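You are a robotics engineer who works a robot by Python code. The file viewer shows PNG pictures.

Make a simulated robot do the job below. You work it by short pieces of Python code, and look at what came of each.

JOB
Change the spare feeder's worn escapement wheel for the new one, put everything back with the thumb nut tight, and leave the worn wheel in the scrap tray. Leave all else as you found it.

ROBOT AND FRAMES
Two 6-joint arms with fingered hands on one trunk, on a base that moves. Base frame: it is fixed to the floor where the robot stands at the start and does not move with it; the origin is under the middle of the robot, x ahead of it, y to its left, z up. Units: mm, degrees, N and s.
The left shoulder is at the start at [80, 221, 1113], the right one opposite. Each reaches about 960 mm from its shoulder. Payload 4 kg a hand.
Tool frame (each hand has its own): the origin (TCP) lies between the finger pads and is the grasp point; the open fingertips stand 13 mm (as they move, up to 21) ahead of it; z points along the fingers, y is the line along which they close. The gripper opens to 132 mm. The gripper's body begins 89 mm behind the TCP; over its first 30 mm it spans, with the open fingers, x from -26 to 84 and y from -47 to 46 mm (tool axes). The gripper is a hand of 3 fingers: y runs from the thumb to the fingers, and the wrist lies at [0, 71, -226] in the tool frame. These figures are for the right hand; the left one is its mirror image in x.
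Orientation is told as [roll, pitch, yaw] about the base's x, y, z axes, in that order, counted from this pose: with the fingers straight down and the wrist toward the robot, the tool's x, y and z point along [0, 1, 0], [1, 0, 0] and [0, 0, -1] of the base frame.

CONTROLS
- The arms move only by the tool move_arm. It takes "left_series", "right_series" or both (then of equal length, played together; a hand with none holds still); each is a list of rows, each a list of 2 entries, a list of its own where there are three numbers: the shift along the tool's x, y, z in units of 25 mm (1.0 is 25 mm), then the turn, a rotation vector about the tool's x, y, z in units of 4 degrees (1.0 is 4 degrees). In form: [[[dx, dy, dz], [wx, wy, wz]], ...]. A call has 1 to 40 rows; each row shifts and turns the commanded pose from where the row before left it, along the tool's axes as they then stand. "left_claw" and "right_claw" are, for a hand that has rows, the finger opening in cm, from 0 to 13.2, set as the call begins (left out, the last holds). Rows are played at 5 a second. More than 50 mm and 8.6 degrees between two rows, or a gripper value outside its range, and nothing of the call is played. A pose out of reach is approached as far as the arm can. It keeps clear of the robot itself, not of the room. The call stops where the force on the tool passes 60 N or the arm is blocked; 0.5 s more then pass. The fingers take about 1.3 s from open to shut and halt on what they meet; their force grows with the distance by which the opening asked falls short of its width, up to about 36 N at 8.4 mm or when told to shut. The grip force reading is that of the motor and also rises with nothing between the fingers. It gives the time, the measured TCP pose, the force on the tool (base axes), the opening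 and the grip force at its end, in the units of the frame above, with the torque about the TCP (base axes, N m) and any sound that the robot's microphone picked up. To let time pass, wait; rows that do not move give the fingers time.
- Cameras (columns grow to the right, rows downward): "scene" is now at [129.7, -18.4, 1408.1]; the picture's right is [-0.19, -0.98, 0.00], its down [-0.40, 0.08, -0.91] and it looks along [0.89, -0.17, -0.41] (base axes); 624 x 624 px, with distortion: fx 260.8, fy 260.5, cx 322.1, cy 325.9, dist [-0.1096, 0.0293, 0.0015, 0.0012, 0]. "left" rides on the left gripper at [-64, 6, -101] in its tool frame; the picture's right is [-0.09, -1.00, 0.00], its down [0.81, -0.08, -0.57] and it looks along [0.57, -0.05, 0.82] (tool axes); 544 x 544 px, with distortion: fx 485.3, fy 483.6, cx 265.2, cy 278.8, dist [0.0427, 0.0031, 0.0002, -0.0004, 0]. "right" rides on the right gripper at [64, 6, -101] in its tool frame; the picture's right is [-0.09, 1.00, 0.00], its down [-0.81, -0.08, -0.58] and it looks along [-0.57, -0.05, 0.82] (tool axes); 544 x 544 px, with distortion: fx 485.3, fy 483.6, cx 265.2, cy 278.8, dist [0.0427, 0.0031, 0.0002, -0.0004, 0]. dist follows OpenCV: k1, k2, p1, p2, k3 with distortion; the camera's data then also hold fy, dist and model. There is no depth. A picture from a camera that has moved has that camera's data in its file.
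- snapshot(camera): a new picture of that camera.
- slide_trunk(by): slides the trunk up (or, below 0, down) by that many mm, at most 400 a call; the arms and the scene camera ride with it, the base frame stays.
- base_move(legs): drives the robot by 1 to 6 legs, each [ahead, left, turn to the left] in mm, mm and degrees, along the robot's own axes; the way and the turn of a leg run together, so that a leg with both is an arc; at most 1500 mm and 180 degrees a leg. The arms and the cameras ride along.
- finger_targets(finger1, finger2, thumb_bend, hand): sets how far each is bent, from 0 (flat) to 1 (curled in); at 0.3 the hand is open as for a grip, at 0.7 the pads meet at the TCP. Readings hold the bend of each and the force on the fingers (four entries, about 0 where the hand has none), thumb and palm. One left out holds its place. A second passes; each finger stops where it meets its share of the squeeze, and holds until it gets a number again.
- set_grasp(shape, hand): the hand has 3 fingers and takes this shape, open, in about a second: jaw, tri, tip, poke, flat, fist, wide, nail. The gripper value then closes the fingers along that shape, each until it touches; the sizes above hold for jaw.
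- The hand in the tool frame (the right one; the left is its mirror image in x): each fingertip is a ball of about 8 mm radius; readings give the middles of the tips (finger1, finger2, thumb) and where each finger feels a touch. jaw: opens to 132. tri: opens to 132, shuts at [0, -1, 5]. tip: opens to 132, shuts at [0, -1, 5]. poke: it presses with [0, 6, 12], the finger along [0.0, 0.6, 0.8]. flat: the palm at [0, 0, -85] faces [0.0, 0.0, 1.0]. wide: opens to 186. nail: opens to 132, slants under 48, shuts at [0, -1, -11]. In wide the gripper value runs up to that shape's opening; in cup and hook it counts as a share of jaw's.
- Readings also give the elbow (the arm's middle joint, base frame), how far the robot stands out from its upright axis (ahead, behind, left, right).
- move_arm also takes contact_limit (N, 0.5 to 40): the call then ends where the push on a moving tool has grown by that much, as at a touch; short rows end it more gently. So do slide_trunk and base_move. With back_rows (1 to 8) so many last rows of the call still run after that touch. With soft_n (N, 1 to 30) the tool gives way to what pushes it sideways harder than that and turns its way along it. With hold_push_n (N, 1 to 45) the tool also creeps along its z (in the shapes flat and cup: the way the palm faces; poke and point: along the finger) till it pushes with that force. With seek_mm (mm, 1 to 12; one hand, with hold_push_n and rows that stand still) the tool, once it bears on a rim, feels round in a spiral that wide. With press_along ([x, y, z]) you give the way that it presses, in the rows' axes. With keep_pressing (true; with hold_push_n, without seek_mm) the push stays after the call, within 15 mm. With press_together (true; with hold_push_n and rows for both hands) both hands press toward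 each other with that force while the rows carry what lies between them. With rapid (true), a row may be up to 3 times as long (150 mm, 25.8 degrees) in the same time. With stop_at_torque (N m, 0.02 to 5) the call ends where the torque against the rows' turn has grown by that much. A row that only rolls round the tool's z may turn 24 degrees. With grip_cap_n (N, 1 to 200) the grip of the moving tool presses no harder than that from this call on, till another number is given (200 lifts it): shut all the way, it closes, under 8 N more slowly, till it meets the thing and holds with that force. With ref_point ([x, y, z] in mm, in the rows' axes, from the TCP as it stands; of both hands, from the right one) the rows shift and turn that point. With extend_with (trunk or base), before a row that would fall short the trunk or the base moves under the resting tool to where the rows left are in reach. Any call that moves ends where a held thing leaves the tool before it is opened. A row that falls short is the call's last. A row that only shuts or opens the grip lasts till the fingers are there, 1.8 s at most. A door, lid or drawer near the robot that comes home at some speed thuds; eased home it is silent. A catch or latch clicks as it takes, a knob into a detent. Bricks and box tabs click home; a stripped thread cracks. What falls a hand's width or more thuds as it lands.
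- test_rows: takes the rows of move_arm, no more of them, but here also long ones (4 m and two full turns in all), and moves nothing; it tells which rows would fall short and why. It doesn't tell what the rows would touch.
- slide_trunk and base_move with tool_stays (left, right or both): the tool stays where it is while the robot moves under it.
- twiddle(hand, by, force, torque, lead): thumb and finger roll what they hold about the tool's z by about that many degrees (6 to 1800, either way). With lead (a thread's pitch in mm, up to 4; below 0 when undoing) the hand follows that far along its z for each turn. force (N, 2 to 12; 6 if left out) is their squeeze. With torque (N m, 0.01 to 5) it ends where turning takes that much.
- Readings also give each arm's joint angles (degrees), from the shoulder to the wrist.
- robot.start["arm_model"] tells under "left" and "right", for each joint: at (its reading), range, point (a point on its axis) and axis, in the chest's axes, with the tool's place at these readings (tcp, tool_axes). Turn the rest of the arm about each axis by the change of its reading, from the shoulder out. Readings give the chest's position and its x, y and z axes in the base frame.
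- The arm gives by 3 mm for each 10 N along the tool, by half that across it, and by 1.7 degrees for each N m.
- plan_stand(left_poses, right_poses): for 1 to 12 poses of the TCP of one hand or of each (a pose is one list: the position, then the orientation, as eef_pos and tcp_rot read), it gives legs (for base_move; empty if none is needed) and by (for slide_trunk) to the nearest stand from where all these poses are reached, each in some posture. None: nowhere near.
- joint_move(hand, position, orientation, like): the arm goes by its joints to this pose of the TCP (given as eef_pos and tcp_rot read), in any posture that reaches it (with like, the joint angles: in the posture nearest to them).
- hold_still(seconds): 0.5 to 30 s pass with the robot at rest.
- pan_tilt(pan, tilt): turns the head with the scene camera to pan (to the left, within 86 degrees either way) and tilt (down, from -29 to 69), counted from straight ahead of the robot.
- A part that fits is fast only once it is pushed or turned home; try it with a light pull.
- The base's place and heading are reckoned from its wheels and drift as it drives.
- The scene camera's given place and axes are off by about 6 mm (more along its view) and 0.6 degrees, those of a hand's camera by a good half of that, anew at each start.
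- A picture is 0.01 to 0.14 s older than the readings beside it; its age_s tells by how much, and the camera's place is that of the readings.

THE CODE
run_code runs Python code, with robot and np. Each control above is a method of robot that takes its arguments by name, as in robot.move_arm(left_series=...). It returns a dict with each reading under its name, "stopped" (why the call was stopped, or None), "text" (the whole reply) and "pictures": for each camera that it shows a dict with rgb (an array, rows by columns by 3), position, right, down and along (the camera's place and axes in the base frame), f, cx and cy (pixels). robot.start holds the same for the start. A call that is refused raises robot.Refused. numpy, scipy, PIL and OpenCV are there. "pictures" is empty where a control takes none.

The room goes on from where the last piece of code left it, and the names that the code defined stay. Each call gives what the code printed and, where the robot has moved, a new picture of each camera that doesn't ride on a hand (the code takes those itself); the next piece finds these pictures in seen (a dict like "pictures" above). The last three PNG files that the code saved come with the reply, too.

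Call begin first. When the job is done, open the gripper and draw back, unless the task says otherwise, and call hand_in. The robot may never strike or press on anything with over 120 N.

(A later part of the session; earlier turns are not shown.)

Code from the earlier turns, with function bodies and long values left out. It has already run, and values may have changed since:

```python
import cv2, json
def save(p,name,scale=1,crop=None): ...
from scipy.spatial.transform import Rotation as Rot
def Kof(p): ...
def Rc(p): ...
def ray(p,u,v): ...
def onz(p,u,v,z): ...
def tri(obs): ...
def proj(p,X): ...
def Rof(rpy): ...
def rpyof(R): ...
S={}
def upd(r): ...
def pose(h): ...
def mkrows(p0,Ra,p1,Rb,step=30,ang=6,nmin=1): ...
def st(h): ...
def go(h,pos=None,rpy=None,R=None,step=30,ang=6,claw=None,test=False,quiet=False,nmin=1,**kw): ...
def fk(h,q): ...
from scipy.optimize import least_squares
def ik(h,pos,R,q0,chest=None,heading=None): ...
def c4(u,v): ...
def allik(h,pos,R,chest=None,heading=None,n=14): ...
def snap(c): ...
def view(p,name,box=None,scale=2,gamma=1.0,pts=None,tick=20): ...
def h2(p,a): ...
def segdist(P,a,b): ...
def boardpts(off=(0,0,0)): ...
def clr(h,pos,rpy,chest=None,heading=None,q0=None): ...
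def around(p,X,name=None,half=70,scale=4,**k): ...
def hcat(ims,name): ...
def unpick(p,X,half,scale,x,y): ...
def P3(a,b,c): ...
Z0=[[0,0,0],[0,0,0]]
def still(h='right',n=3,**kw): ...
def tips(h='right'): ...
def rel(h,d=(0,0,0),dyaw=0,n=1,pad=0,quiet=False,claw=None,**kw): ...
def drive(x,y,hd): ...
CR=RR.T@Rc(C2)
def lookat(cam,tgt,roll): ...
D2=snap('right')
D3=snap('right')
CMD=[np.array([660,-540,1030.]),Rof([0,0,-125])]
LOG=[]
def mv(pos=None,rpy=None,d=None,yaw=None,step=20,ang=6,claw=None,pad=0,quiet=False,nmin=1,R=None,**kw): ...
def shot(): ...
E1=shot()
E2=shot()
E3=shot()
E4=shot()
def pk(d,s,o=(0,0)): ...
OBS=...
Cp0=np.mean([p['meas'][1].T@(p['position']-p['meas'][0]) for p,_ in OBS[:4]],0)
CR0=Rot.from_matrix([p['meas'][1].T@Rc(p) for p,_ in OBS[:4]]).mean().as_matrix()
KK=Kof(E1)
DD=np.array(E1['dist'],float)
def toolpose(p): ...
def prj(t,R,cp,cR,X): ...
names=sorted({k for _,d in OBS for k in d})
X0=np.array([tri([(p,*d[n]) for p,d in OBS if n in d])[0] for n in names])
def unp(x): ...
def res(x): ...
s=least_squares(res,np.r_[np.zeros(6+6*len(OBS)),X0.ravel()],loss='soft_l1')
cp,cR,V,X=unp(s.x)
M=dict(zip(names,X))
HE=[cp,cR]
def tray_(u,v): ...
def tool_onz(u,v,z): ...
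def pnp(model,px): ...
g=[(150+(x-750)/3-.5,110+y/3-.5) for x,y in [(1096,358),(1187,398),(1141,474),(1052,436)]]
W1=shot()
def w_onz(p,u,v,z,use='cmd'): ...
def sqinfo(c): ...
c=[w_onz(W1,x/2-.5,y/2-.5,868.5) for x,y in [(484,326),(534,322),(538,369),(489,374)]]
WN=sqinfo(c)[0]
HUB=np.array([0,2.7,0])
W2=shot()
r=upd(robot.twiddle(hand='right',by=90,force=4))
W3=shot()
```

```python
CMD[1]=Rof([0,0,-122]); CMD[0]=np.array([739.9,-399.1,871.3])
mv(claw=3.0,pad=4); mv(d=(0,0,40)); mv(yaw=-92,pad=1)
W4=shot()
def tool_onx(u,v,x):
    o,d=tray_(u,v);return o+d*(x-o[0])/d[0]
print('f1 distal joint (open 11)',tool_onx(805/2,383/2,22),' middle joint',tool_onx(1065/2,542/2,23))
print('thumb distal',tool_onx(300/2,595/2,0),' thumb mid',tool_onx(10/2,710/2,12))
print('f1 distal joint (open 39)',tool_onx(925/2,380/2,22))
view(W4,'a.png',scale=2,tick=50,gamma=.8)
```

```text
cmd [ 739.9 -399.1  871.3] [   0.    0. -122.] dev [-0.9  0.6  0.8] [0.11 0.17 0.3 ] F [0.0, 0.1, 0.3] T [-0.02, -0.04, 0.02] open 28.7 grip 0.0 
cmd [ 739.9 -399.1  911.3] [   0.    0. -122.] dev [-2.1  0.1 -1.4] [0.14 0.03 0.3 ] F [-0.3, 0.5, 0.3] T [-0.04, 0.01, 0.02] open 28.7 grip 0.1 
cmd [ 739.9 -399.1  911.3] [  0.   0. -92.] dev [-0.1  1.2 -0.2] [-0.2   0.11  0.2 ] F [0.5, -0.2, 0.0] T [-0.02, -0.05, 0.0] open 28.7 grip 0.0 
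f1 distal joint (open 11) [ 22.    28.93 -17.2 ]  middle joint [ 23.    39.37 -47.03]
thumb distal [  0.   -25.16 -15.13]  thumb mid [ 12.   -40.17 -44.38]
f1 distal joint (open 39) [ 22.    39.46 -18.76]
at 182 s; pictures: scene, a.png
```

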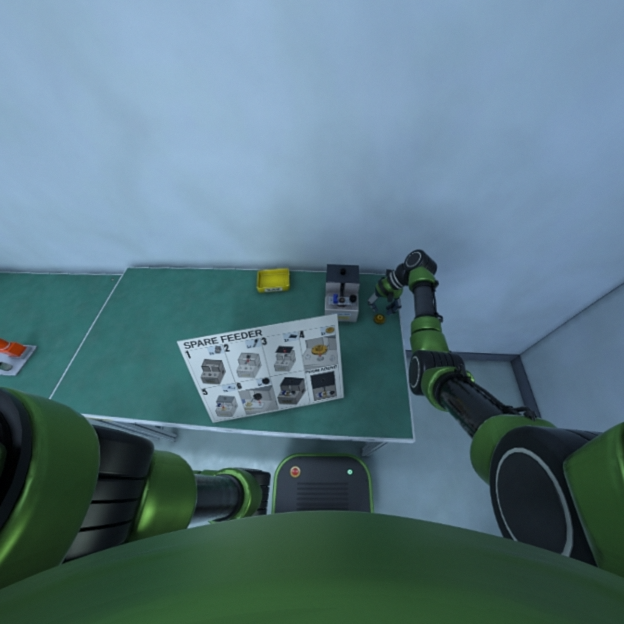

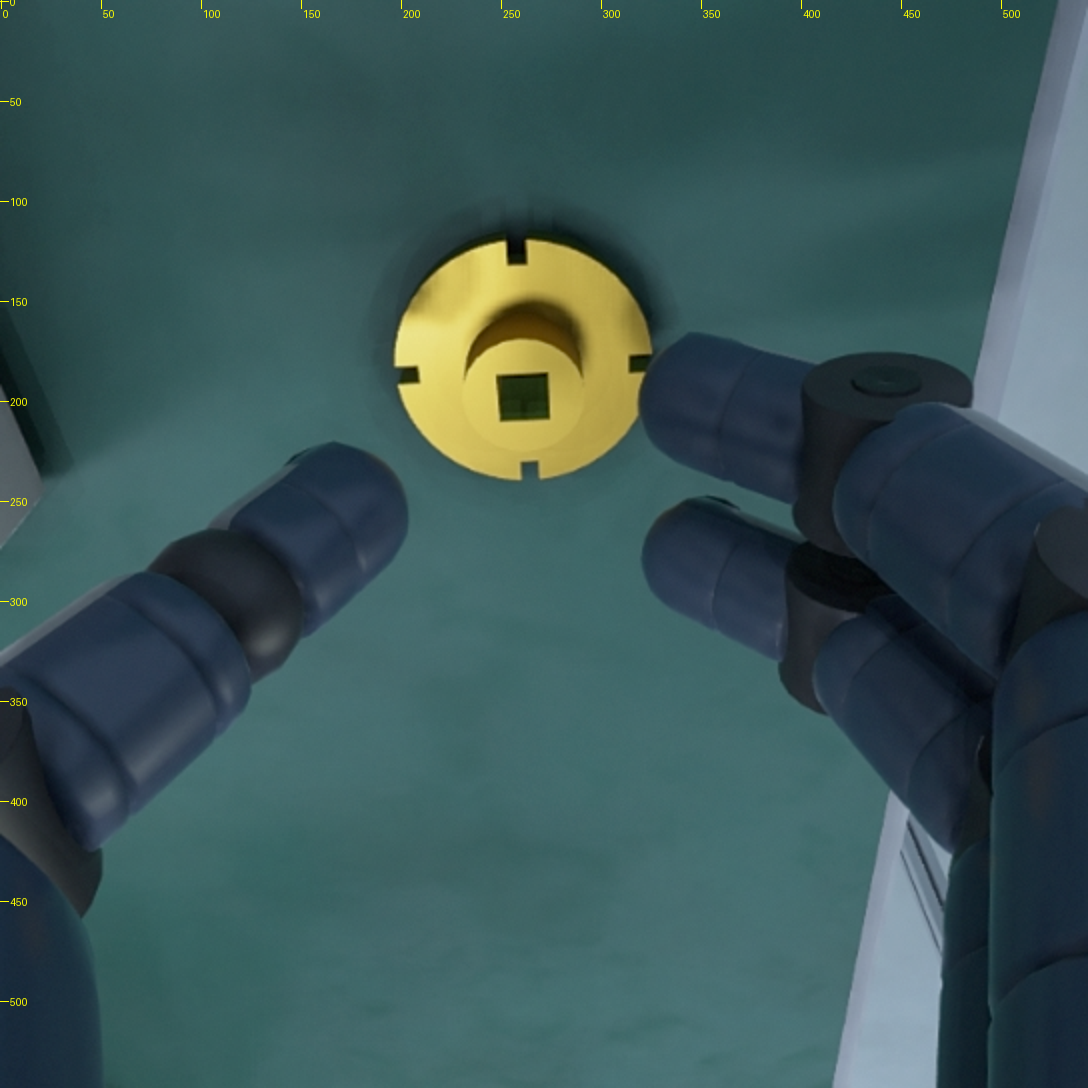

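```python
NUT=np.array([753.2,-286.9]); NO=np.array([0,2.2,0])
def over(xy,z,yaw,off): return np.r_[np.array(xy)[:2]-(Rof([0,0,yaw])@off)[:2],z]
mv([740,-390,1010],claw=3.4)
mv(over(NUT,1005,-92,NO))
mv(over(NUT,980,-92,NO),pad=2,step=10)
N1=shot()
def w_prj(p,X):
    t,R=p['cmd'];return prj(t,R,HE[0],HE[1],np.array(X,float))
def circ(c,r,n=24): 
    a=np.linspace(0,2*np.pi,n,endpoint=False);return np.array(c,float)+r*np.stack([np.cos(a),np.sin(a),0*a],1)
view(N1,'a.png',(60,60,440,360),scale=3,gamma=.55,pts=w_prj(N1,np.vstack([circ(M['nut'],13),circ(M['nut'],4),list(M.values())])))
```

```text
cmd [ 740. -390. 1010.] [  0.   0. -92.] dev [-0.4  0.6 -0.3] [-0.2   0.01  0.2 ] F [-0.5, -0.2, -0.6] T [0.0, 0.01, 0.04] open 32.5 grip 0.0 
cmd [ 753.28 -284.7  1005.  ] [  0.   0. -92.] dev [0.22 0.1  0.5 ] [-0.2   0.11  0.2 ] F [-0.5, -0.3, 0.0] T [-0.01, -0.03, 0.02] open 32.5 grip 0.0 
cmd [ 753.28 -284.7   980.  ] [  0.   0. -92.] dev [-0.98 -0.8  -0.7 ] [-0.2   0.11  0.2 ] F [-0.9, 0.5, 0.1] T [0.0, -0.02, -0.02] open 32.5 grip 0.0
at 186 s; pictures: scene, a.png
```

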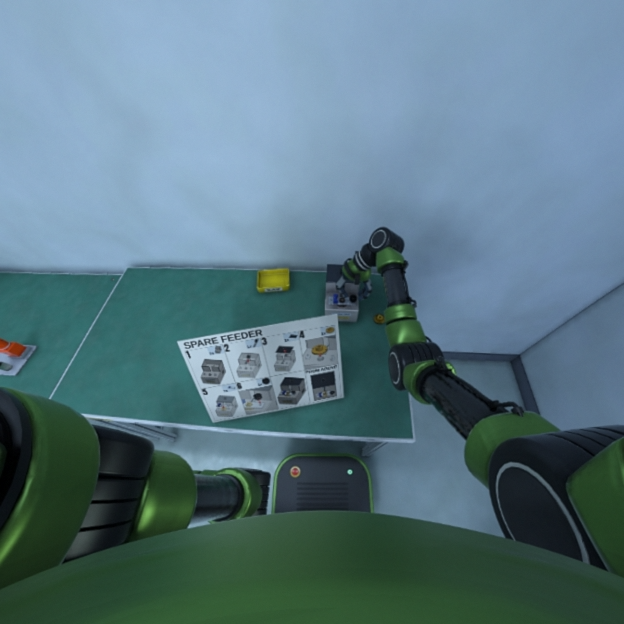

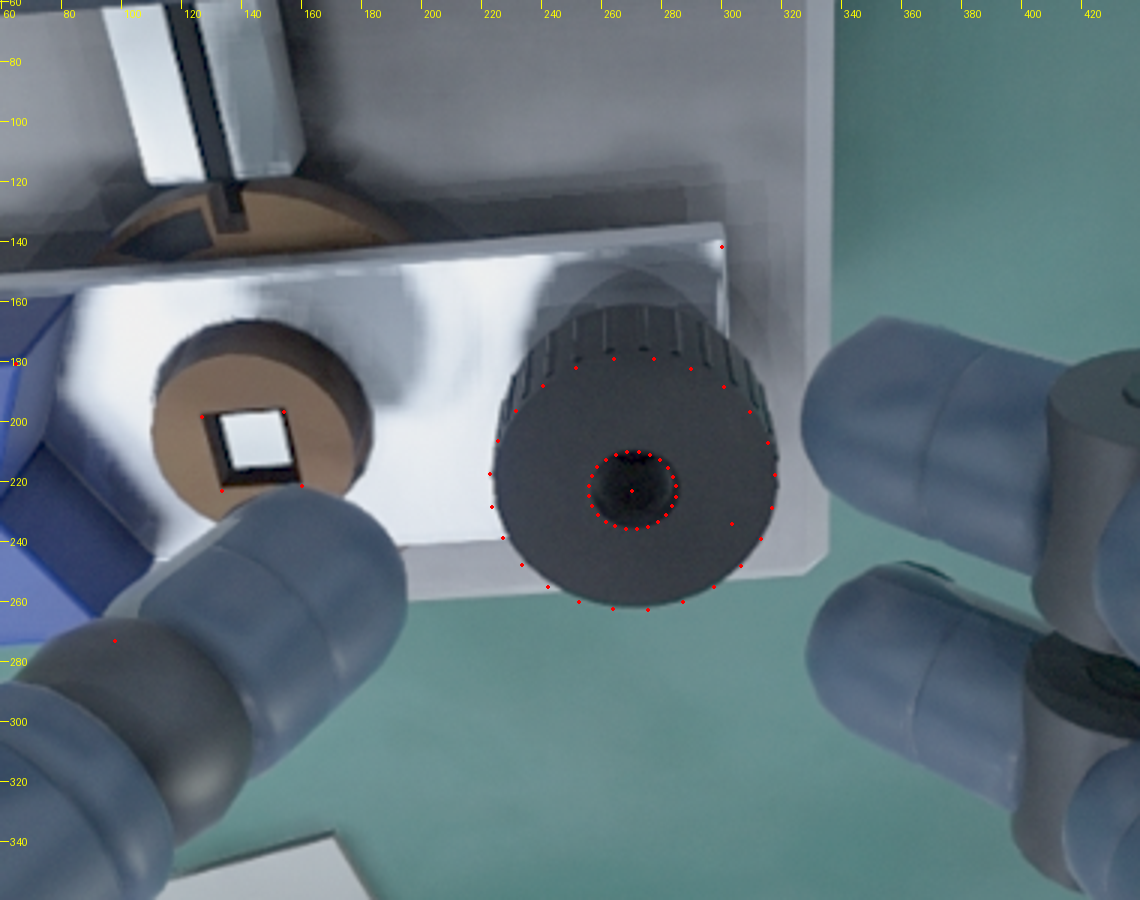

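```python
mv(over(NUT,963.5,-92,NO),step=2,contact_limit=4)
def meanF(n=4,**kw):
    r=upd(robot.move_arm(right_series=[Z0]*n,**kw)); return np.array(S['right_mean force'])
print('F0',meanF(6))
still(n=8,right_claw=0,grip_cap_n=15)
print('F',meanF(6),S['right_torque'],S['right_opening'],S['right_finger_force'],S['right_fingertips'],S['right_finger forces'])
N2=shot()
view(N2,'a.png',(60,60,440,360),scale=3,gamma=.55,pts=w_prj(N2,np.vstack([circ(M['nut'],13),circ(M['nut'],4),list(M.values())])))
```

```text
cmd [ 753.28 -284.7   963.5 ] [  0.   0. -92.] dev [-0.08 -0.8   0.6 ] [-0.2   0.11  0.2 ] F [0.4, 0.7, -0.9] T [-0.02, -0.03, -0.01] open 32.5 grip 0.1 
F0 [-0.11  0.12  0.08]
F [0.09 1.94 0.25] [-0.03, 0.0, -0.05] 17.7 14.9 [[12.0, 16.8, 4.7], [-11.5, 17.0, 4.9], [-0.1, -16.2, 3.9]] [6.5, 8.0, 0.0, 0.0, 15.9, 0.0]
at 193 s; pictures: scene, a.png
```

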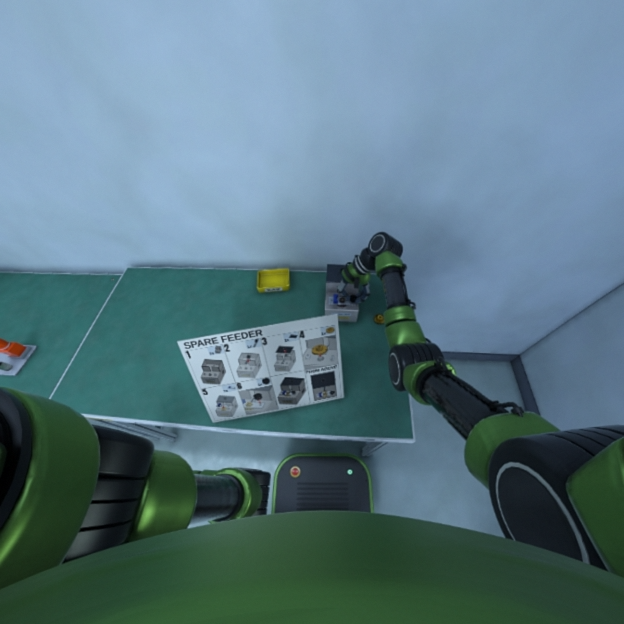

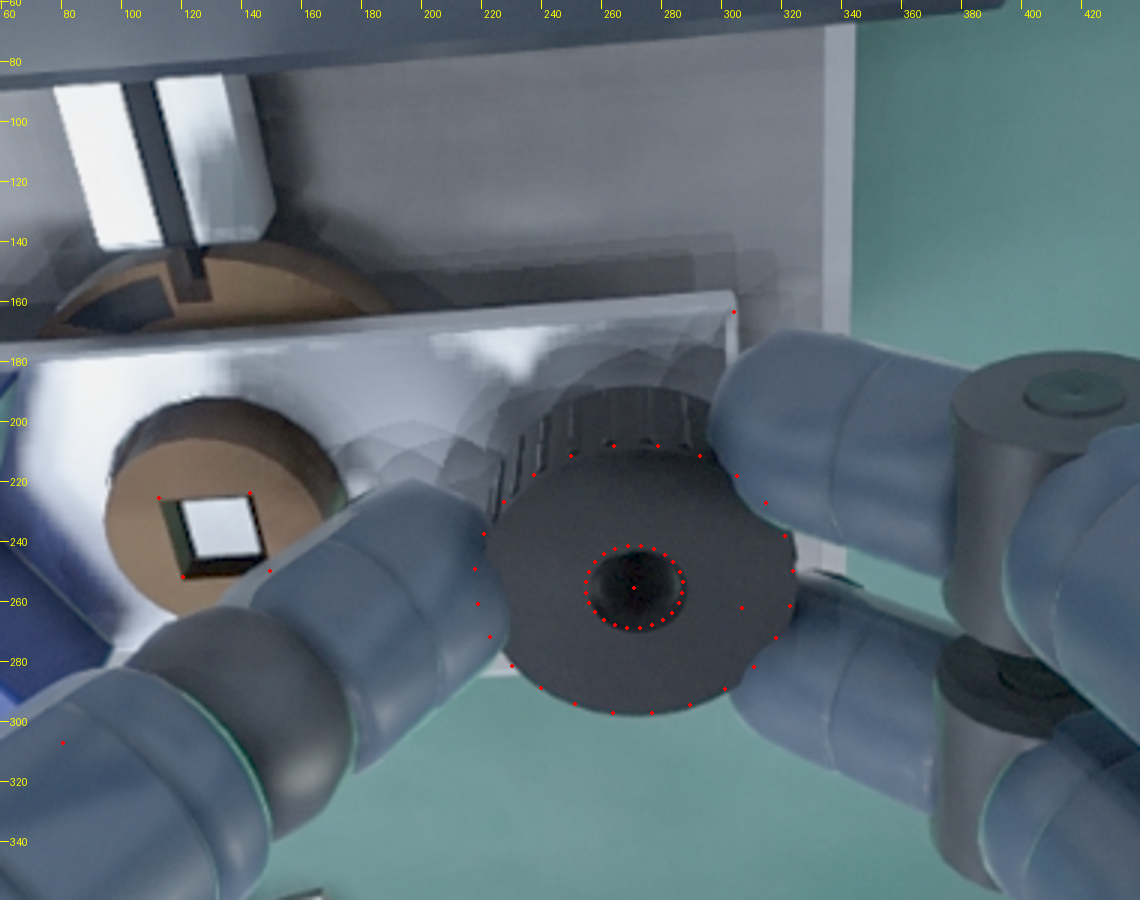

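```python
NO=np.array([0,2.5,0])
still(n=4,right_claw=0,grip_cap_n=28)
for y in (-90,-88,-86,-84,-82,-79,-76,-72,-67,-62):
    mv(over(NUT,963.5,y,NO),yaw=y,pad=1)
N3=shot()
view(N3,'a.png',(60,60,440,360),scale=3,gamma=.55,pts=w_prj(N3,np.vstack([circ(M['nut'],13),circ(M['nut'],4),list(M.values())])))
```

```text
cmd [ 753.2 -284.4  963.5] [  0.   0. -90.] dev [-0.1 -1.3 -0.2] [0.1 0.2 0.1] F [-0.5, 1.3, 0.1] T [-0.05, 0.01, -0.11] open 17.3 grip 27.7 
cmd [ 753.11 -284.4   963.5 ] [  0.   0. -88.] dev [-0.21 -1.2  -0.3 ] [-0.01  0.2  -0.2 ] F [0.2, 0.3, -0.3] T [-0.03, -0.01, -0.12] open 17.3 grip 28.1 
cmd [ 753.03 -284.41  963.5 ] [  0.   0. -86.] dev [-0.43 -0.99 -0.4 ] [-0.23  0.48 -0.  ] F [1.9, -0.7, -0.3] T [-0.08, -0.03, -0.13] open 17.3 grip 28.8 
cmd [ 752.94 -284.41  963.5 ] [  0.   0. -84.] dev [-0.44 -1.09 -0.4 ] [-0.34  0.37 -0.3 ] F [3.0, -0.6, -0.5] T [-0.05, -0.02, -0.07] open 17.3 grip 27.8 
cmd [ 752.85 -284.42  963.5 ] [  0.   0. -82.] dev [ 0.65  0.42 -0.7 ] [-0.24  0.27  0.1 ] F [2.4, -1.2, -0.7] T [-0.02, 0.01, -0.11] open 17.3 grip 28.3 
cmd [ 752.72 -284.45  963.5 ] [  0.   0. -79.] dev [ 0.58  0.35 -0.7 ] [-0.27  0.35  0.1 ] F [2.4, 0.3, -0.5] T [-0.02, -0.04, -0.09] open 17.4 grip 27.9 
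cmd [ 752.6  -284.47  963.5 ] [  0.   0. -76.] dev [ 0.7   0.37 -0.8 ] [-0.1   0.39  0.3 ] F [0.2, -1.3, -0.3] T [-0.04, -0.02, -0.08] open 17.4 grip 28.3 
cmd [ 752.43 -284.52  963.5 ] [  0.   0. -72.] dev [ 0.57  0.32 -0.7 ] [-0.31  0.32  0.1 ] F [1.1, -1.1, -0.1] T [-0.05, -0.05, -0.07] open 17.4 grip 28.0 
cmd [ 752.22 -284.6   963.5 ] [  0.   0. -67.] dev [ 0.78  0.4  -0.7 ] [-0.34  0.29  0.2 ] F [-0.3, -2.4, -0.3] T [-0.07, -0.01, -0.1] open 17.4 grip 28.3 
cmd [ 752.03 -284.69  963.5 ] [  0.   0. -62.] dev [-0.83  0.49 -0.3 ] [-0.27  0.08  0.1 ] F [1.6, -1.2, -0.3] T [-0.04, -0.01, -0.06] open 17.4 grip 28.0
at 201 s; pictures: scene, a.png
```

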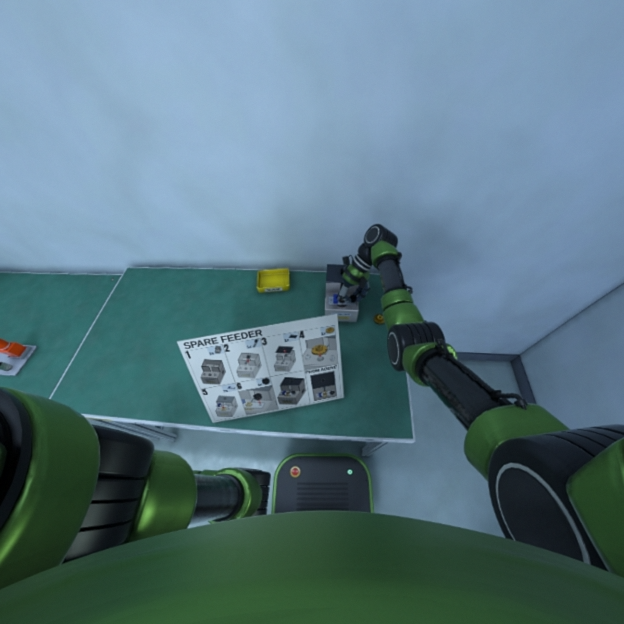

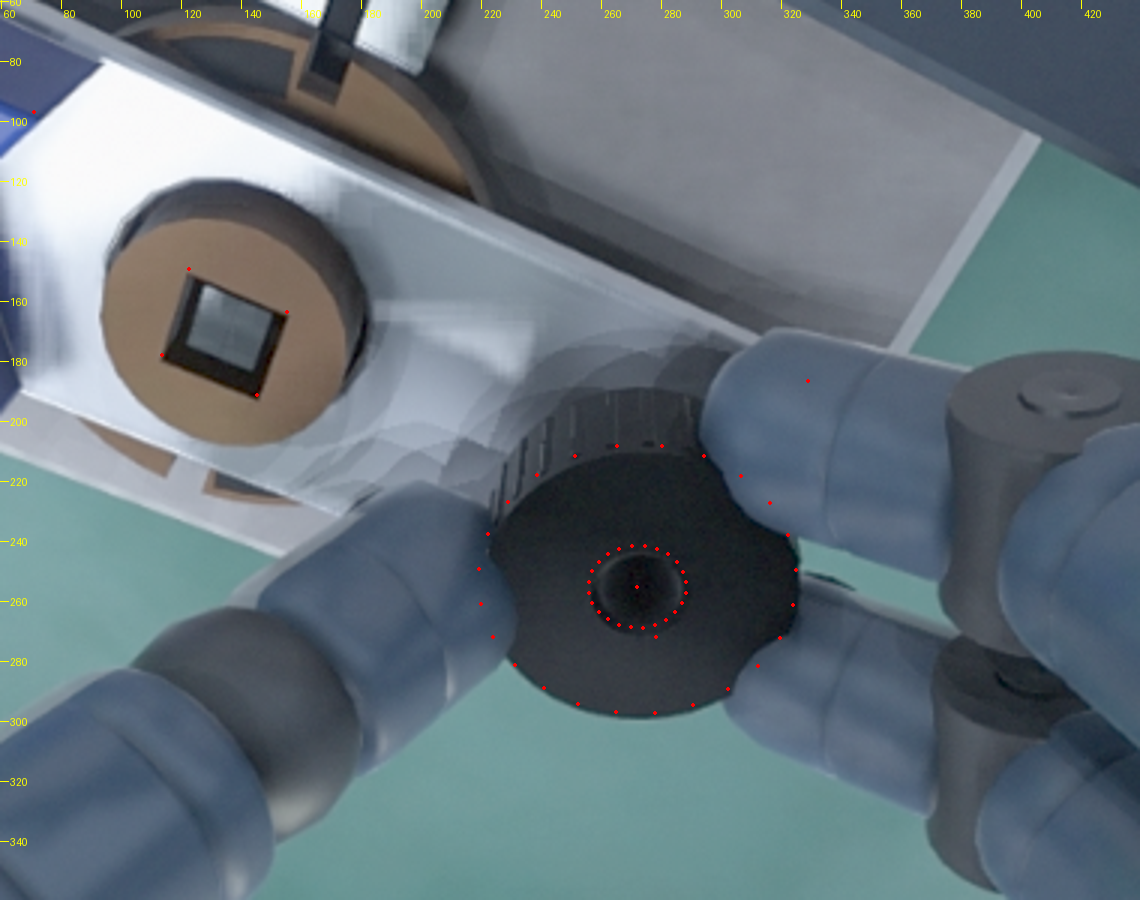

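```python
def arc(xy,z1,y1,off,dang=7.5,pad=0,claw=None,**kw):
    p0,R=CMD;y0=rpyof(R)[2];z0=p0[2];n=max(1,int(np.ceil(abs(y1-y0)/dang)));rows=[];poses=[(p0,R)]
    for i in range(1,n+1):
        y=y0+(y1-y0)*i/n;p=over(xy,z0+(z1-z0)*i/n,y,off);Rn=Rof([0,0,y])
        rows+=mkrows(poses[-1][0],poses[-1][1],p,Rn,50,30);poses.append((p,Rn))
    a={'right_series':rows+[Z0]*pad}
    if claw is not None:a['right_claw']=claw
    r=upd(robot.move_arm(**a,**kw))
    if r['stopped']:
        y=float(np.clip(S['right_tcp_rot'][2],min(y0,y1),max(y0,y1)));t=(y-y0)/(y1-y0)
        CMD[0]=over(xy,z0+(z1-z0)*t,y,off);CMD[1]=Rof([0,0,y]);print('STOP',r['stopped'][:110],y)
    else: CMD[0],CMD[1]=poses[-1]
    return r
def extra(r):
    keys=('t:','left_','right_','trunk travel','robot x','stands out','chest','head pan','right joints')
    return [l for l in r['text'].split('\n') if not l.startswith(keys)]
nz=963.5; total=30
def undo(n,lead=1.0):
    global nz,total
    for i in range(n):
        still(n=3,right_claw=2.8)
        arc(NUT,nz,-122,NO)
        still(n=6,right_claw=0,grip_cap_n=14)
        nz+=lead/6
        r=arc(NUT,nz,-62,NO); total+=60
        T=S['right_torque'][2];ex=extra(r)
        F0=meanF(3)
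        r=mv(d=(0,0,1),pad=4,quiet=True);F1=np.array(S['right_mean force'])
        print(total,'z %.2f'%nz,'T',T,'F0',F0,'F1',F1,'open',S['right_opening'],ex,extra(r))
        if F1[2]>-1.0: print('free?');return True
        mv(d=(0,0,-1),quiet=True)
undo(6)
N4=shot()
view(N4,'a.png',(60,60,440,360),scale=3,gamma=.55,pts=w_prj(N4,np.vstack([circ(M['nut']+[0,0,nz-963.5],13),circ(M['nut']+[0,0,nz-963.5],4),list(M.values())])))
```

```text
90 z 963.67 T -0.01 F0 [-3.16 -5.17 -0.11] F1 [-3.45 -5.32  0.05] open 19.4 [] []
free?
at 210 s; pictures: scene, a.png
```

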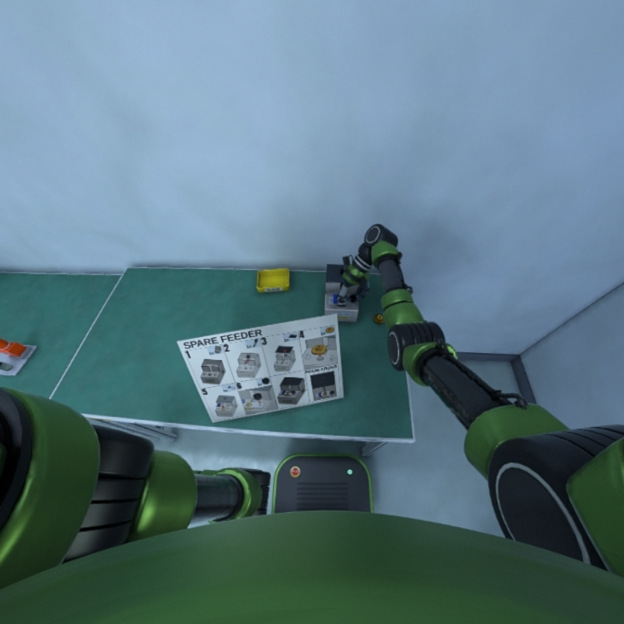

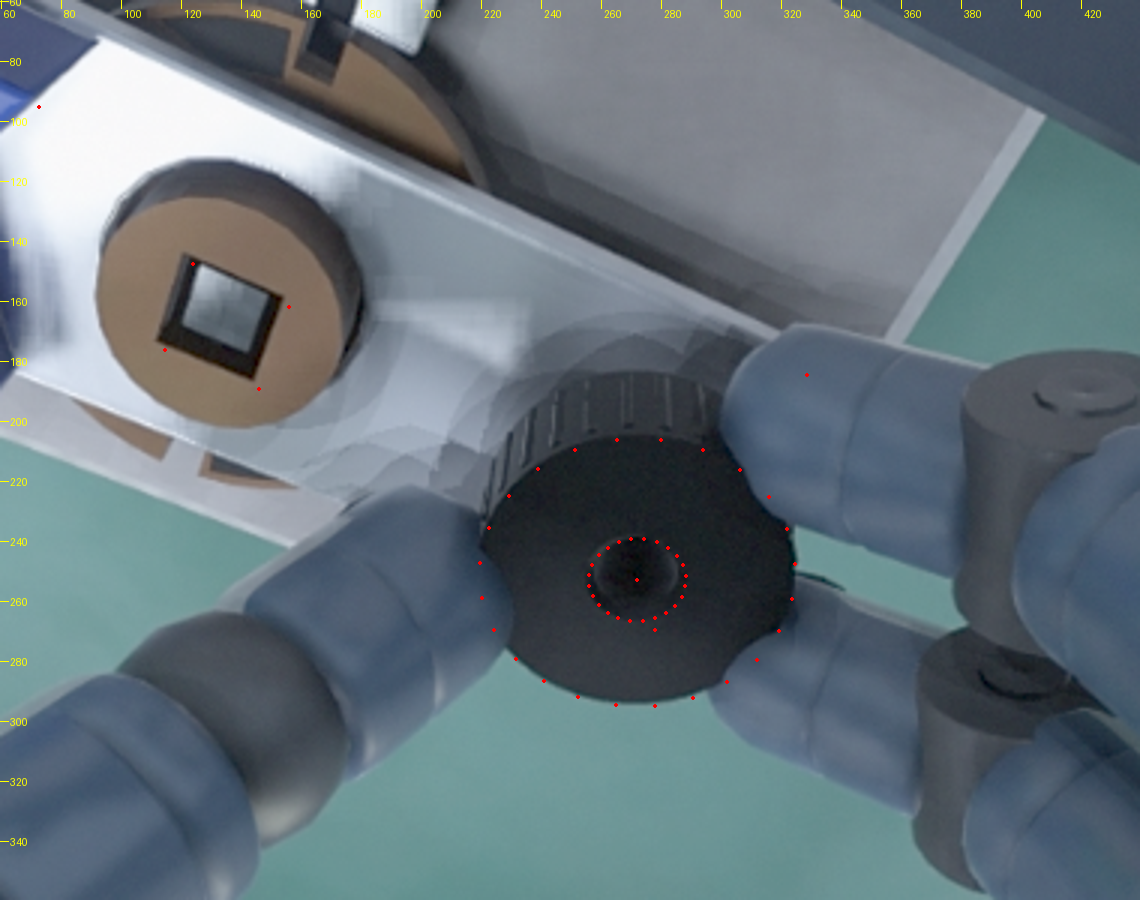

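```python
print(S['right_fingertips'],S['right_finger forces'])
for k in range(2):
    mv(d=(0,0,1),pad=4,quiet=True);print(CMD[0],S['right_eef_pos'],S['right_mean force'],S['right_opening'])
mv(d=(0,0,-3),pad=4,quiet=True);print(CMD[0],S['right_eef_pos'],S['right_mean force'],S['right_opening'])
still(n=4,right_claw=3.0)
ims=[]
for y in (-62,-92,-122):
    arc(NUT,nz,y,NO,pad=2);p=shot();print(y,S['right_eef_pos']-CMD[0],S['right_tcp_rot'])
    ims.append(view(p,None,(180,170,360,320),scale=3.3,gamma=.55,pts=w_prj(p,np.vstack([circ(M['nut']+[0,0,nz-963.5],13),circ(M['nut']+[0,0,nz-963.5],4),list(M.values())]))))
hcat(ims,'a.png')
```

```text
[[11.8, 18.2, 4.5], [-12.2, 14.8, 5.6], [0.2, -15.7, 3.2]] [6.6, 8.8, 0.0, 0.0, 11.1, 0.0]
[ 752.03 -284.69  965.67] [750.5, -284.6, 962.9] [-2.9, -3.51, -1.76] 19.3
[ 752.03 -284.69  966.67] [750.6, -284.7, 962.9] [-2.39, -3.68, -1.6] 19.3
[ 752.03 -284.69  963.67] [750.8, -284.8, 962.4] [-3.23, -3.63, 0.83] 19.4
-62 [-1.23  0.09 -1.07] [-0.2, 0.2, -61.8]
-92 [-0.89  0.5  -0.37] [-0.1, -0.1, -91.7]
-122 [-1.02  1.18  0.73] [-0.3, -0.1, -121.6]
at 220 s; pictures: scene, a.png
```

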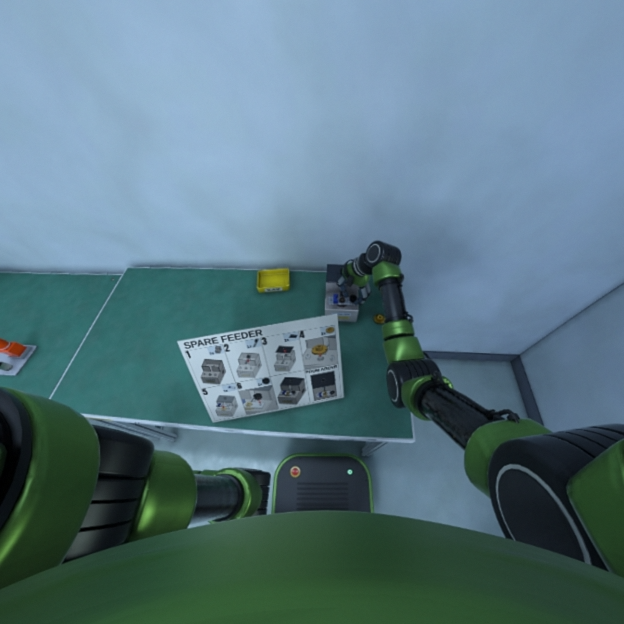

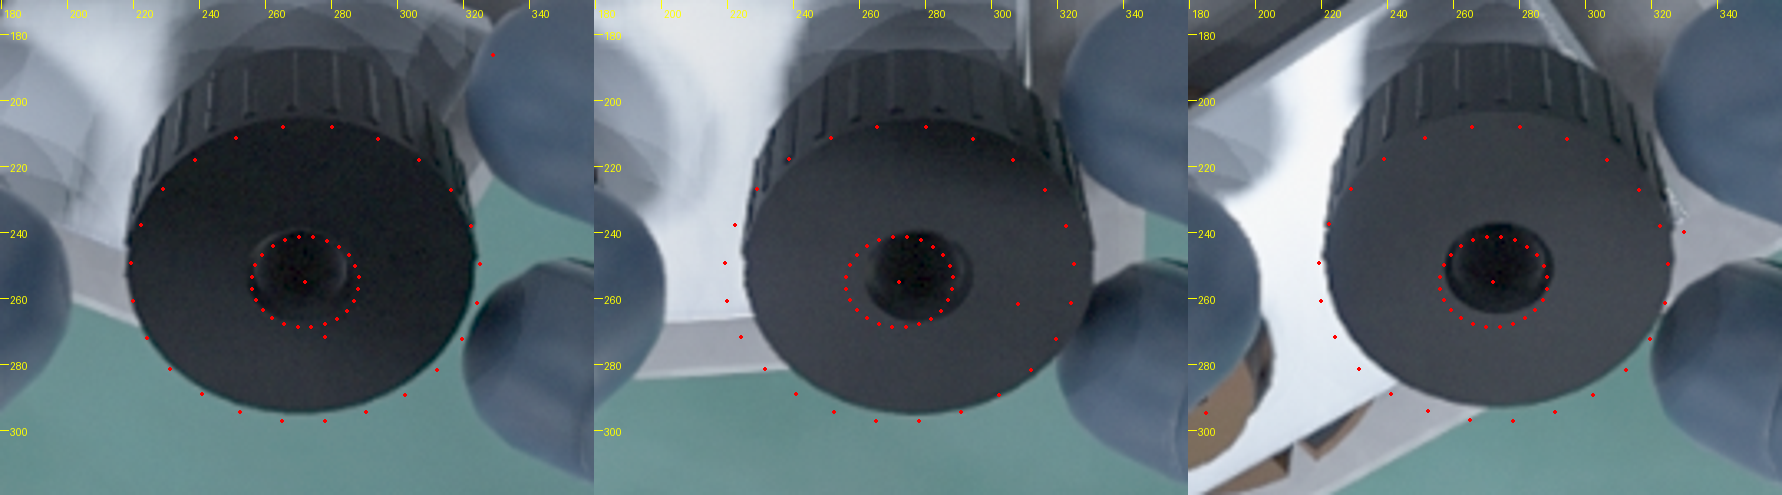

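```python
arc(NUT,nz,-92,NO); mv(d=(0,0,18),pad=2)
def gray(p): return cv2.cvtColor(p['rgb'],cv2.COLOR_RGB2GRAY).astype(np.float32)
def track(pa,pb,c,h=22,s=25):
    u,v=int(round(c[0])),int(round(c[1]));A=gray(pa)[v-h:v+h+1,u-h:u+h+1];B=gray(pb)[v-h-s:v+h+s+1,u-h-s:u+h+s+1]
    m=cv2.matchTemplate(B,A,cv2.TM_CCOEFF_NORMED);j,i=np.unravel_index(m.argmax(),m.shape)
    f=lambda a,b,c:(a-c)/(2*(a-2*b+c))
    try: return np.array([i-s+f(*m[j,i-1:i+2]),j-s+f(*m[j-1:j+2,i])]),m.max()
    except Exception: return np.array([i-s,j-s],float),m.max()
ref=shot();c0=w_prj(ref,M['nut'])[0];print(c0)
for ax in (2,1,0):
    for sg,n in ((1,5),(-1,10),(1,5)):
        for k in range(n):
            d=np.zeros(3);d[ax]=.5*sg;mv(d=d,quiet=True);p=shot()
            dv,q=track(ref,p,c0,25);ex=w_prj(p,M['nut'])[0]-c0
            print(ax,(CMD[0]-ref['cmd'][0])[ax].round(1),'px',dv,'exp',ex,'read',S['right_eef_pos']-CMD[0])
```

```text
cmd [ 753.29 -284.4   981.67] [  0.   0. -92.] dev [-0.29  1.7  -0.27] [0.01 0.3  0.4 ] F [-0.7, -0.4, -0.8] T [0.02, 0.01, -0.01] open 30.4 grip 0.1 
[271.28 220.3 ]
2 0.5 px [-0.13  0.57] exp [-0.02 -0.85] read [-0.09  1.7  -0.77]
2 1.0 px [ 0.9  -1.14] exp [-0.04 -1.7 ] read [0.21 1.3  0.33]
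2 1.5 px [ 1.34 -1.55] exp [-0.06 -2.55] read [0.31 1.4  0.03]
2 2.0 px [-0.2  -1.35] exp [-0.07 -3.38] read [ 0.31  0.9  -0.37]
2 2.5 px [-1.66 -2.74] exp [-0.09 -4.22] read [ 0.11 -0.6  -0.47]
2 2.0 px [-0.75 -1.7 ] exp [-0.07 -3.38] read [-0.69  1.8  -0.87]
2 1.5 px [-1.14  0.23] exp [-0.06 -2.55] read [-0.49  0.9  -0.27]
2 1.0 px [-0.36  2.03] exp [-0.04 -1.7 ] read [-0.09  1.4  -1.67]
2 0.5 px [0.38 2.25] exp [-0.02 -0.85] read [ 0.01  1.6  -1.17]
2 0.0 px [0.35 2.13] exp [0. 0.] read [ 0.01  1.5  -0.67]
2 -0.5 px [-0.92  3.93] exp [0.02 0.86] read [ 0.31  0.5  -0.67]
2 -1.0 px [-1.43  4.28] exp [0.04 1.72] read [ 0.31  0.4  -0.27]
2 -1.5 px [0.12 5.69] exp [0.06 2.59] read [0.41 0.9  0.13]
2 -2.0 px [1.63 4.34] exp [0.08 3.47] read [-1.49  0.3  -0.47]
2 -2.5 px [1.97 4.12] exp [0.09 4.35] read [-1.49  0.4   0.03]
2 -2.0 px [1.72 4.22] exp [0.08 3.47] read [-1.49  0.4  -0.47]
2 -1.5 px [1.78 2.58] exp [0.06 2.59] read [-0.89  0.4   0.63]
2 -1.0 px [2.21 2.17] exp [0.04 1.72] read [-0.99  0.6   0.33]
2 -0.5 px [0.77 0.73] exp [0.02 0.86] read [-0.49  1.    1.73]
2 0.0 px [0.37 0.61] exp [0. 0.] read [-0.39  0.9   1.33]
1 0.5 px [0.4 0.8] exp [ 1.8 -0.2] read [-0.39  0.4   1.33]
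1 1.0 px [ 5.03 -0.38] exp [ 3.6 -0.4] read [-0.59  2.2  -0.07]
1 1.5 px [7.44 1.65] exp [ 5.4  -0.61] read [-0.59  2.2   0.43]
1 2.0 px [8.1  1.96] exp [ 7.2  -0.81] read [-0.49  1.8   0.33]
1 2.5 px [7.95 1.87] exp [ 9.   -1.01] read [-0.59  1.3   0.33]
1 2.0 px [7.97 1.92] exp [ 7.2  -0.81] read [-0.59  1.8   0.33]
1 1.5 px [7.86 1.78] exp [ 5.4  -0.61] read [-0.69  2.2   0.23]
1 1.0 px [5.82 2.03] exp [ 3.6 -0.4] read [-0.49  2.2   0.43]
1 0.5 px [4.12 2.11] exp [ 1.8 -0.2] read [-1.39  0.2  -0.17]
1 0.0 px [2.76 2.37] exp [0. 0.] read [-1.29  0.3   0.03]
1 -0.5 px [2.66 2.37] exp [-1.8  0.2] read [-1.19  0.8   0.03]
1 -1.0 px [0.94 2.62] exp [-3.59  0.4 ] read [0.61 2.8  0.13]
1 -1.5 px [-0.88 -0.14] exp [-5.39  0.6 ] read [-2.09  1.2   0.43]
1 -2.0 px [-6.31  1.63] exp [-7.18  0.81] read [-0.69  1.2  -0.47]
1 -2.5 px [-6.93  1.33] exp [-8.97  1.01] read [-0.59  1.5   0.03]
1 -2.0 px [-7.67  1.33] exp [-7.18  0.81] read [-0.59  0.9  -0.07]
1 -1.5 px [-4.75  2.81] exp [-5.39  0.6 ] read [-0.39  1.2  -0.57]
1 -1.0 px [-4.16  3.07] exp [-3.59  0.4 ] read [-0.19  0.9  -1.07]
1 -0.5 px [-4.11  2.88] exp [-1.8  0.2] read [-0.29  0.4  -1.07]
1 0.0 px [ 2.23 -1.91] exp [0. 0.] read [-0.29  1.9  -0.27]
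0 0.5 px [1.23 1.83] exp [0.21 1.59] read [0.11 1.3  0.63]
0 1.0 px [-0.04  7.05] exp [0.43 3.17] read [ 0.31  1.   -0.67]
0 1.5 px [2.19 5.4 ] exp [0.64 4.74] read [-0.79  1.4   1.23]
0 2.0 px [2.12 5.58] exp [0.85 6.31] read [-1.29  1.4   1.23]
0 2.5 px [0.19 8.17] exp [1.06 7.87] read [0.11 0.5  0.43]
0 2.0 px [-0.19  9.2 ] exp [0.85 6.31] read [0.81 0.4  0.33]
0 1.5 px [-1.67  7.92] exp [0.64 4.74] read [-0.59 -0.1  -0.57]
0 1.0 px [-2.41  7.65] exp [0.43 3.17] read [-0.19 -0.2  -0.47]
0 0.5 px [-1.64  4.98] exp [0.21 1.59] read [ 0.31  0.9  -1.07]
0 0.0 px [-2.79  1.45] exp [0. 0.] read [-0.89 -0.4   0.23]
0 -0.5 px [-3.27  0.66] exp [-0.22 -1.59] read [-0.49 -0.5   0.33]
0 -1.0 px [-1.1   0.66] exp [-0.43 -3.2 ] read [0.21 0.1  0.43]
0 -1.5 px [ 0.91 -2.1 ] exp [-0.65 -4.81] read [-0.49  2.1   0.53]
0 -2.0 px [-0.61 -6.3 ] exp [-0.87 -6.42] read [-0.99  1.4  -0.07]
0 -2.5 px [ 0.68 -4.95] exp [-1.08 -8.04] read [-0.29  1.5  -0.67]
0 -2.0 px [ 1.16 -4.92] exp [-0.87 -6.42] read [-0.69  1.6  -0.57]
0 -1.5 px [ 1.08 -5.04] exp [-0.65 -4.81] read [-1.19  1.6  -0.57]
0 -1.0 px [ 0.12 -1.95] exp [-0.43 -3.2 ] read [-1.39  0.    0.03]
0 -0.5 px [-0.25 -1.17] exp [-0.22 -1.59] read [-1.79 -0.1   0.03]
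0 0.0 px [1.5  1.44] exp [0. 0.] read [0.91 1.1  0.33]
at 246 s; pictures: scene
```

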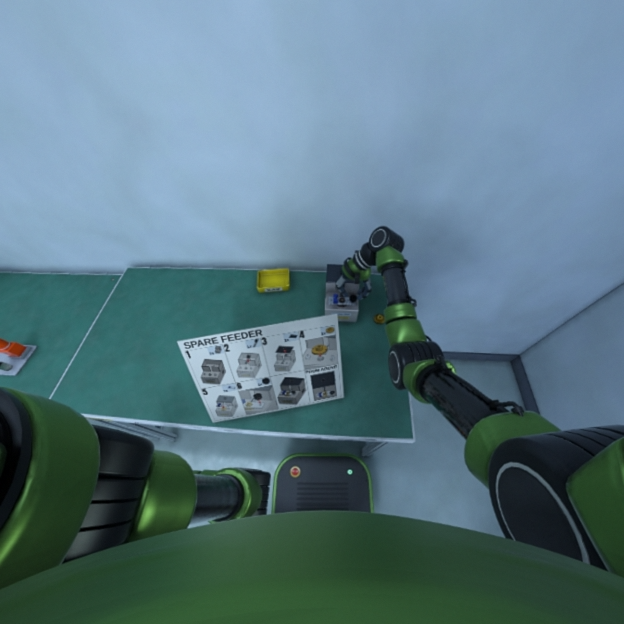

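```python
print(np.mean(LOG[-60:],0)); CMD[0]=CMD[0]+np.array([-.3,.7,0])
mv(over(NUT,nz,-92,NO),step=4)
def undo(n,lead=1.0,pull=3):
    global nz,total
    for i in range(n):
        still(n=3,right_claw=2.8)
        arc(NUT,nz,-122,NO)
        still(n=6,right_claw=0,grip_cap_n=14)
        nz+=lead/6
        r=arc(NUT,nz,-62,NO,pad=3); total+=60
        T=S['right_torque'][2];ex=extra(r)
        F0=np.array(S['right_mean force']);z0=S['right_eef_pos'][2]
        r=mv(d=(0,0,pull),pad=4,quiet=True);F1=np.array(S['right_mean force'])
        print(total,'z %.2f'%nz,'T',T,'F0',F0,'F1',F1,'zread',z0,S['right_eef_pos'][2],'open',S['right_opening'],ex,extra(r))
        if F1[2]>-0.8: print('free?');return True
        mv(d=(0,0,-pull),quiet=True)
undo(6)
def nutview(name='a.png'):
    p=shot()
    view(p,name,(60,60,440,360),scale=3,gamma=.55,pts=w_prj(p,np.vstack([circ(M['nut']+[0,0,nz-963.5],13),circ(M['nut']+[0,0,nz-963.5],4),list(M.values())])));return p
N5=nutview()
```

```text
[-0.46  1.   -0.03]
cmd [ 753.29 -284.4   963.67] [  0.   0. -92.] dev [ 1.21 -0.1  -0.07] [0.01 0.3  0.4 ] F [-0.3, -0.1, -0.3] T [-0.05, 0.03, 0.01] open 30.4 grip 0.1 
150 z 963.83 T -0.04 F0 [-2.77 -1.78 -0.09] F1 [-1.22 -1.32 -5.36] zread 963.8 965.4 open 19.0 [] []
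210 z 964.00 T -0.04 F0 [-1.61 -2.08  0.1 ] F1 [-1.4  -1.68 -3.77] zread 964.0 964.4 open 17.9 [] []
270 z 964.17 T -0.01 F0 [-4.37 -0.66  0.29] F1 [-3.41 -0.53 -5.01] zread 964.4 965.3 open 19.3 [] []
330 z 964.33 T -0.05 F0 [-5.23 -1.07  0.21] F1 [-5.47 -0.52 -3.55] zread 964.7 965.2 open 18.2 [] []
390 z 964.50 T -0.06 F0 [-4.98 -3.3   0.03] F1 [-3.73 -2.98 -3.91] zread 963.6 964.0 open 19.6 [] []
450 z 964.67 T -0.05 F0 [-3.1  -1.32  0.2 ] F1 [-2.93 -1.   -3.75] zread 962.9 963.3 open 18.3 [] []
at 308 s; pictures: scene, a.png
```

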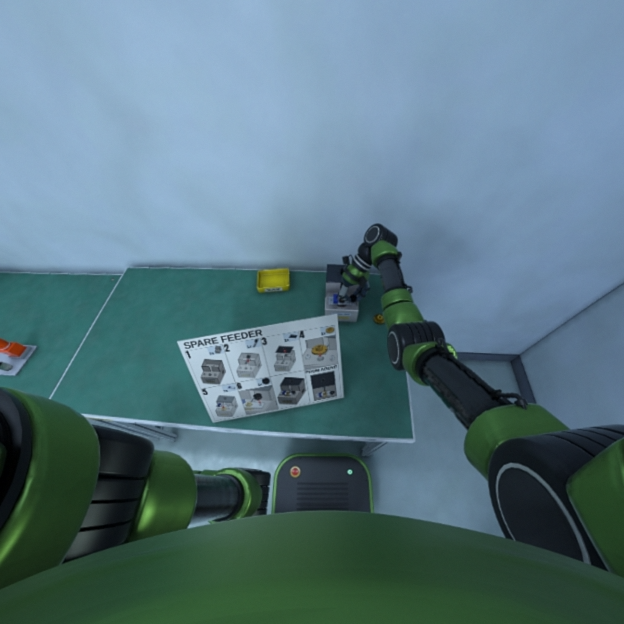

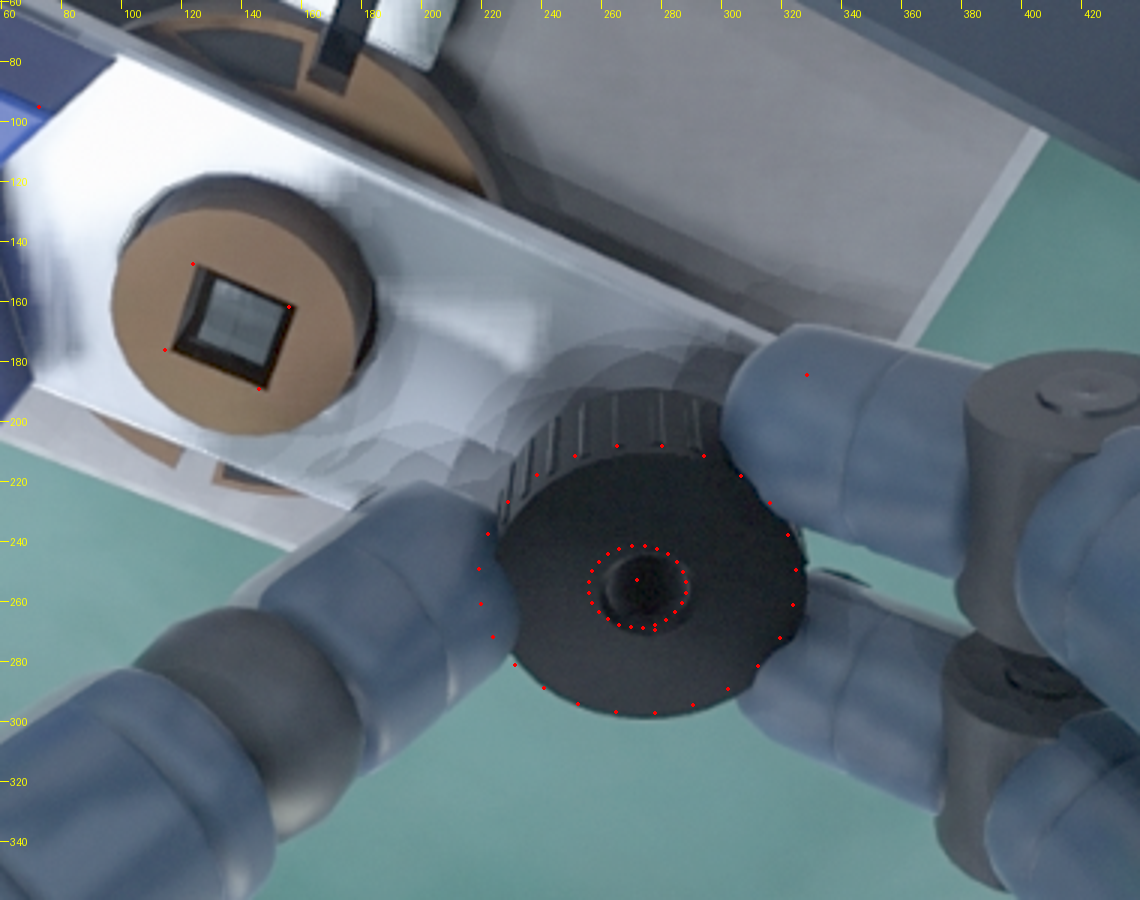

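```python
undo(12); N6=nutview()
```

```text
510 z 964.83 T -0.04 F0 [-5.39 -3.46 -0.05] F1 [-3.96 -2.71 -3.73] zread 963.7 964.2 open 19.8 [] []
570 z 965.00 T -0.07 F0 [-5.72 -0.85  0.34] F1 [-3.23 -0.64 -4.68] zread 965.0 964.8 open 19.9 [] []
630 z 965.17 T -0.1 F0 [-8.15 -3.25  0.13] F1 [-6.81 -2.06 -3.17] zread 963.8 964.2 open 19.1 [] []
690 z 965.33 T -0.09 F0 [-8.15 -3.07  0.9 ] F1 [-6.53 -2.38 -4.45] zread 962.9 962.8 open 18.7 [] []
750 z 965.50 T -0.06 F0 [-10.36  -3.85   0.5 ] F1 [-9.82 -4.67 -3.98] zread 964.0 964.7 open 19.3 [] []
810 z 965.67 T -0.08 F0 [-5.41 -2.4   0.01] F1 [-5.07 -2.73 -3.17] zread 963.1 963.5 open 19.2 [] []
870 z 965.83 T -0.07 F0 [-10.83  -2.39   0.45] F1 [-9.32 -2.65 -4.01] zread 963.9 964.4 open 19.7 [] []
930 z 966.00 T -0.05 F0 [-9.21 -1.19  0.17] F1 [-8.21 -2.21 -3.87] zread 963.8 964.2 open 19.7 [] []
990 z 966.17 T -0.08 F0 [-9.68 -2.75  0.88] F1 [-8.7  -2.31 -2.28] zread 963.7 964.2 open 17.5 [] []
1050 z 966.33 T -0.09 F0 [-8.76 -4.62  0.88] F1 [-8.68 -3.59 -3.9 ] zread 964.9 965.4 open 19.4 [] []
1110 z 966.50 T -0.09 F0 [-10.64  -4.38   0.25] F1 [-10.26  -4.53  -3.46] zread 963.0 963.5 open 18.3 [] []
1170 z 966.67 T -0.14 F0 [-9.51 -6.09  1.48] F1 [-10.02  -7.35  -3.02] zread 963.3 963.8 open 17.0 [] []
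at 439 s; pictures: scene, a.png
```

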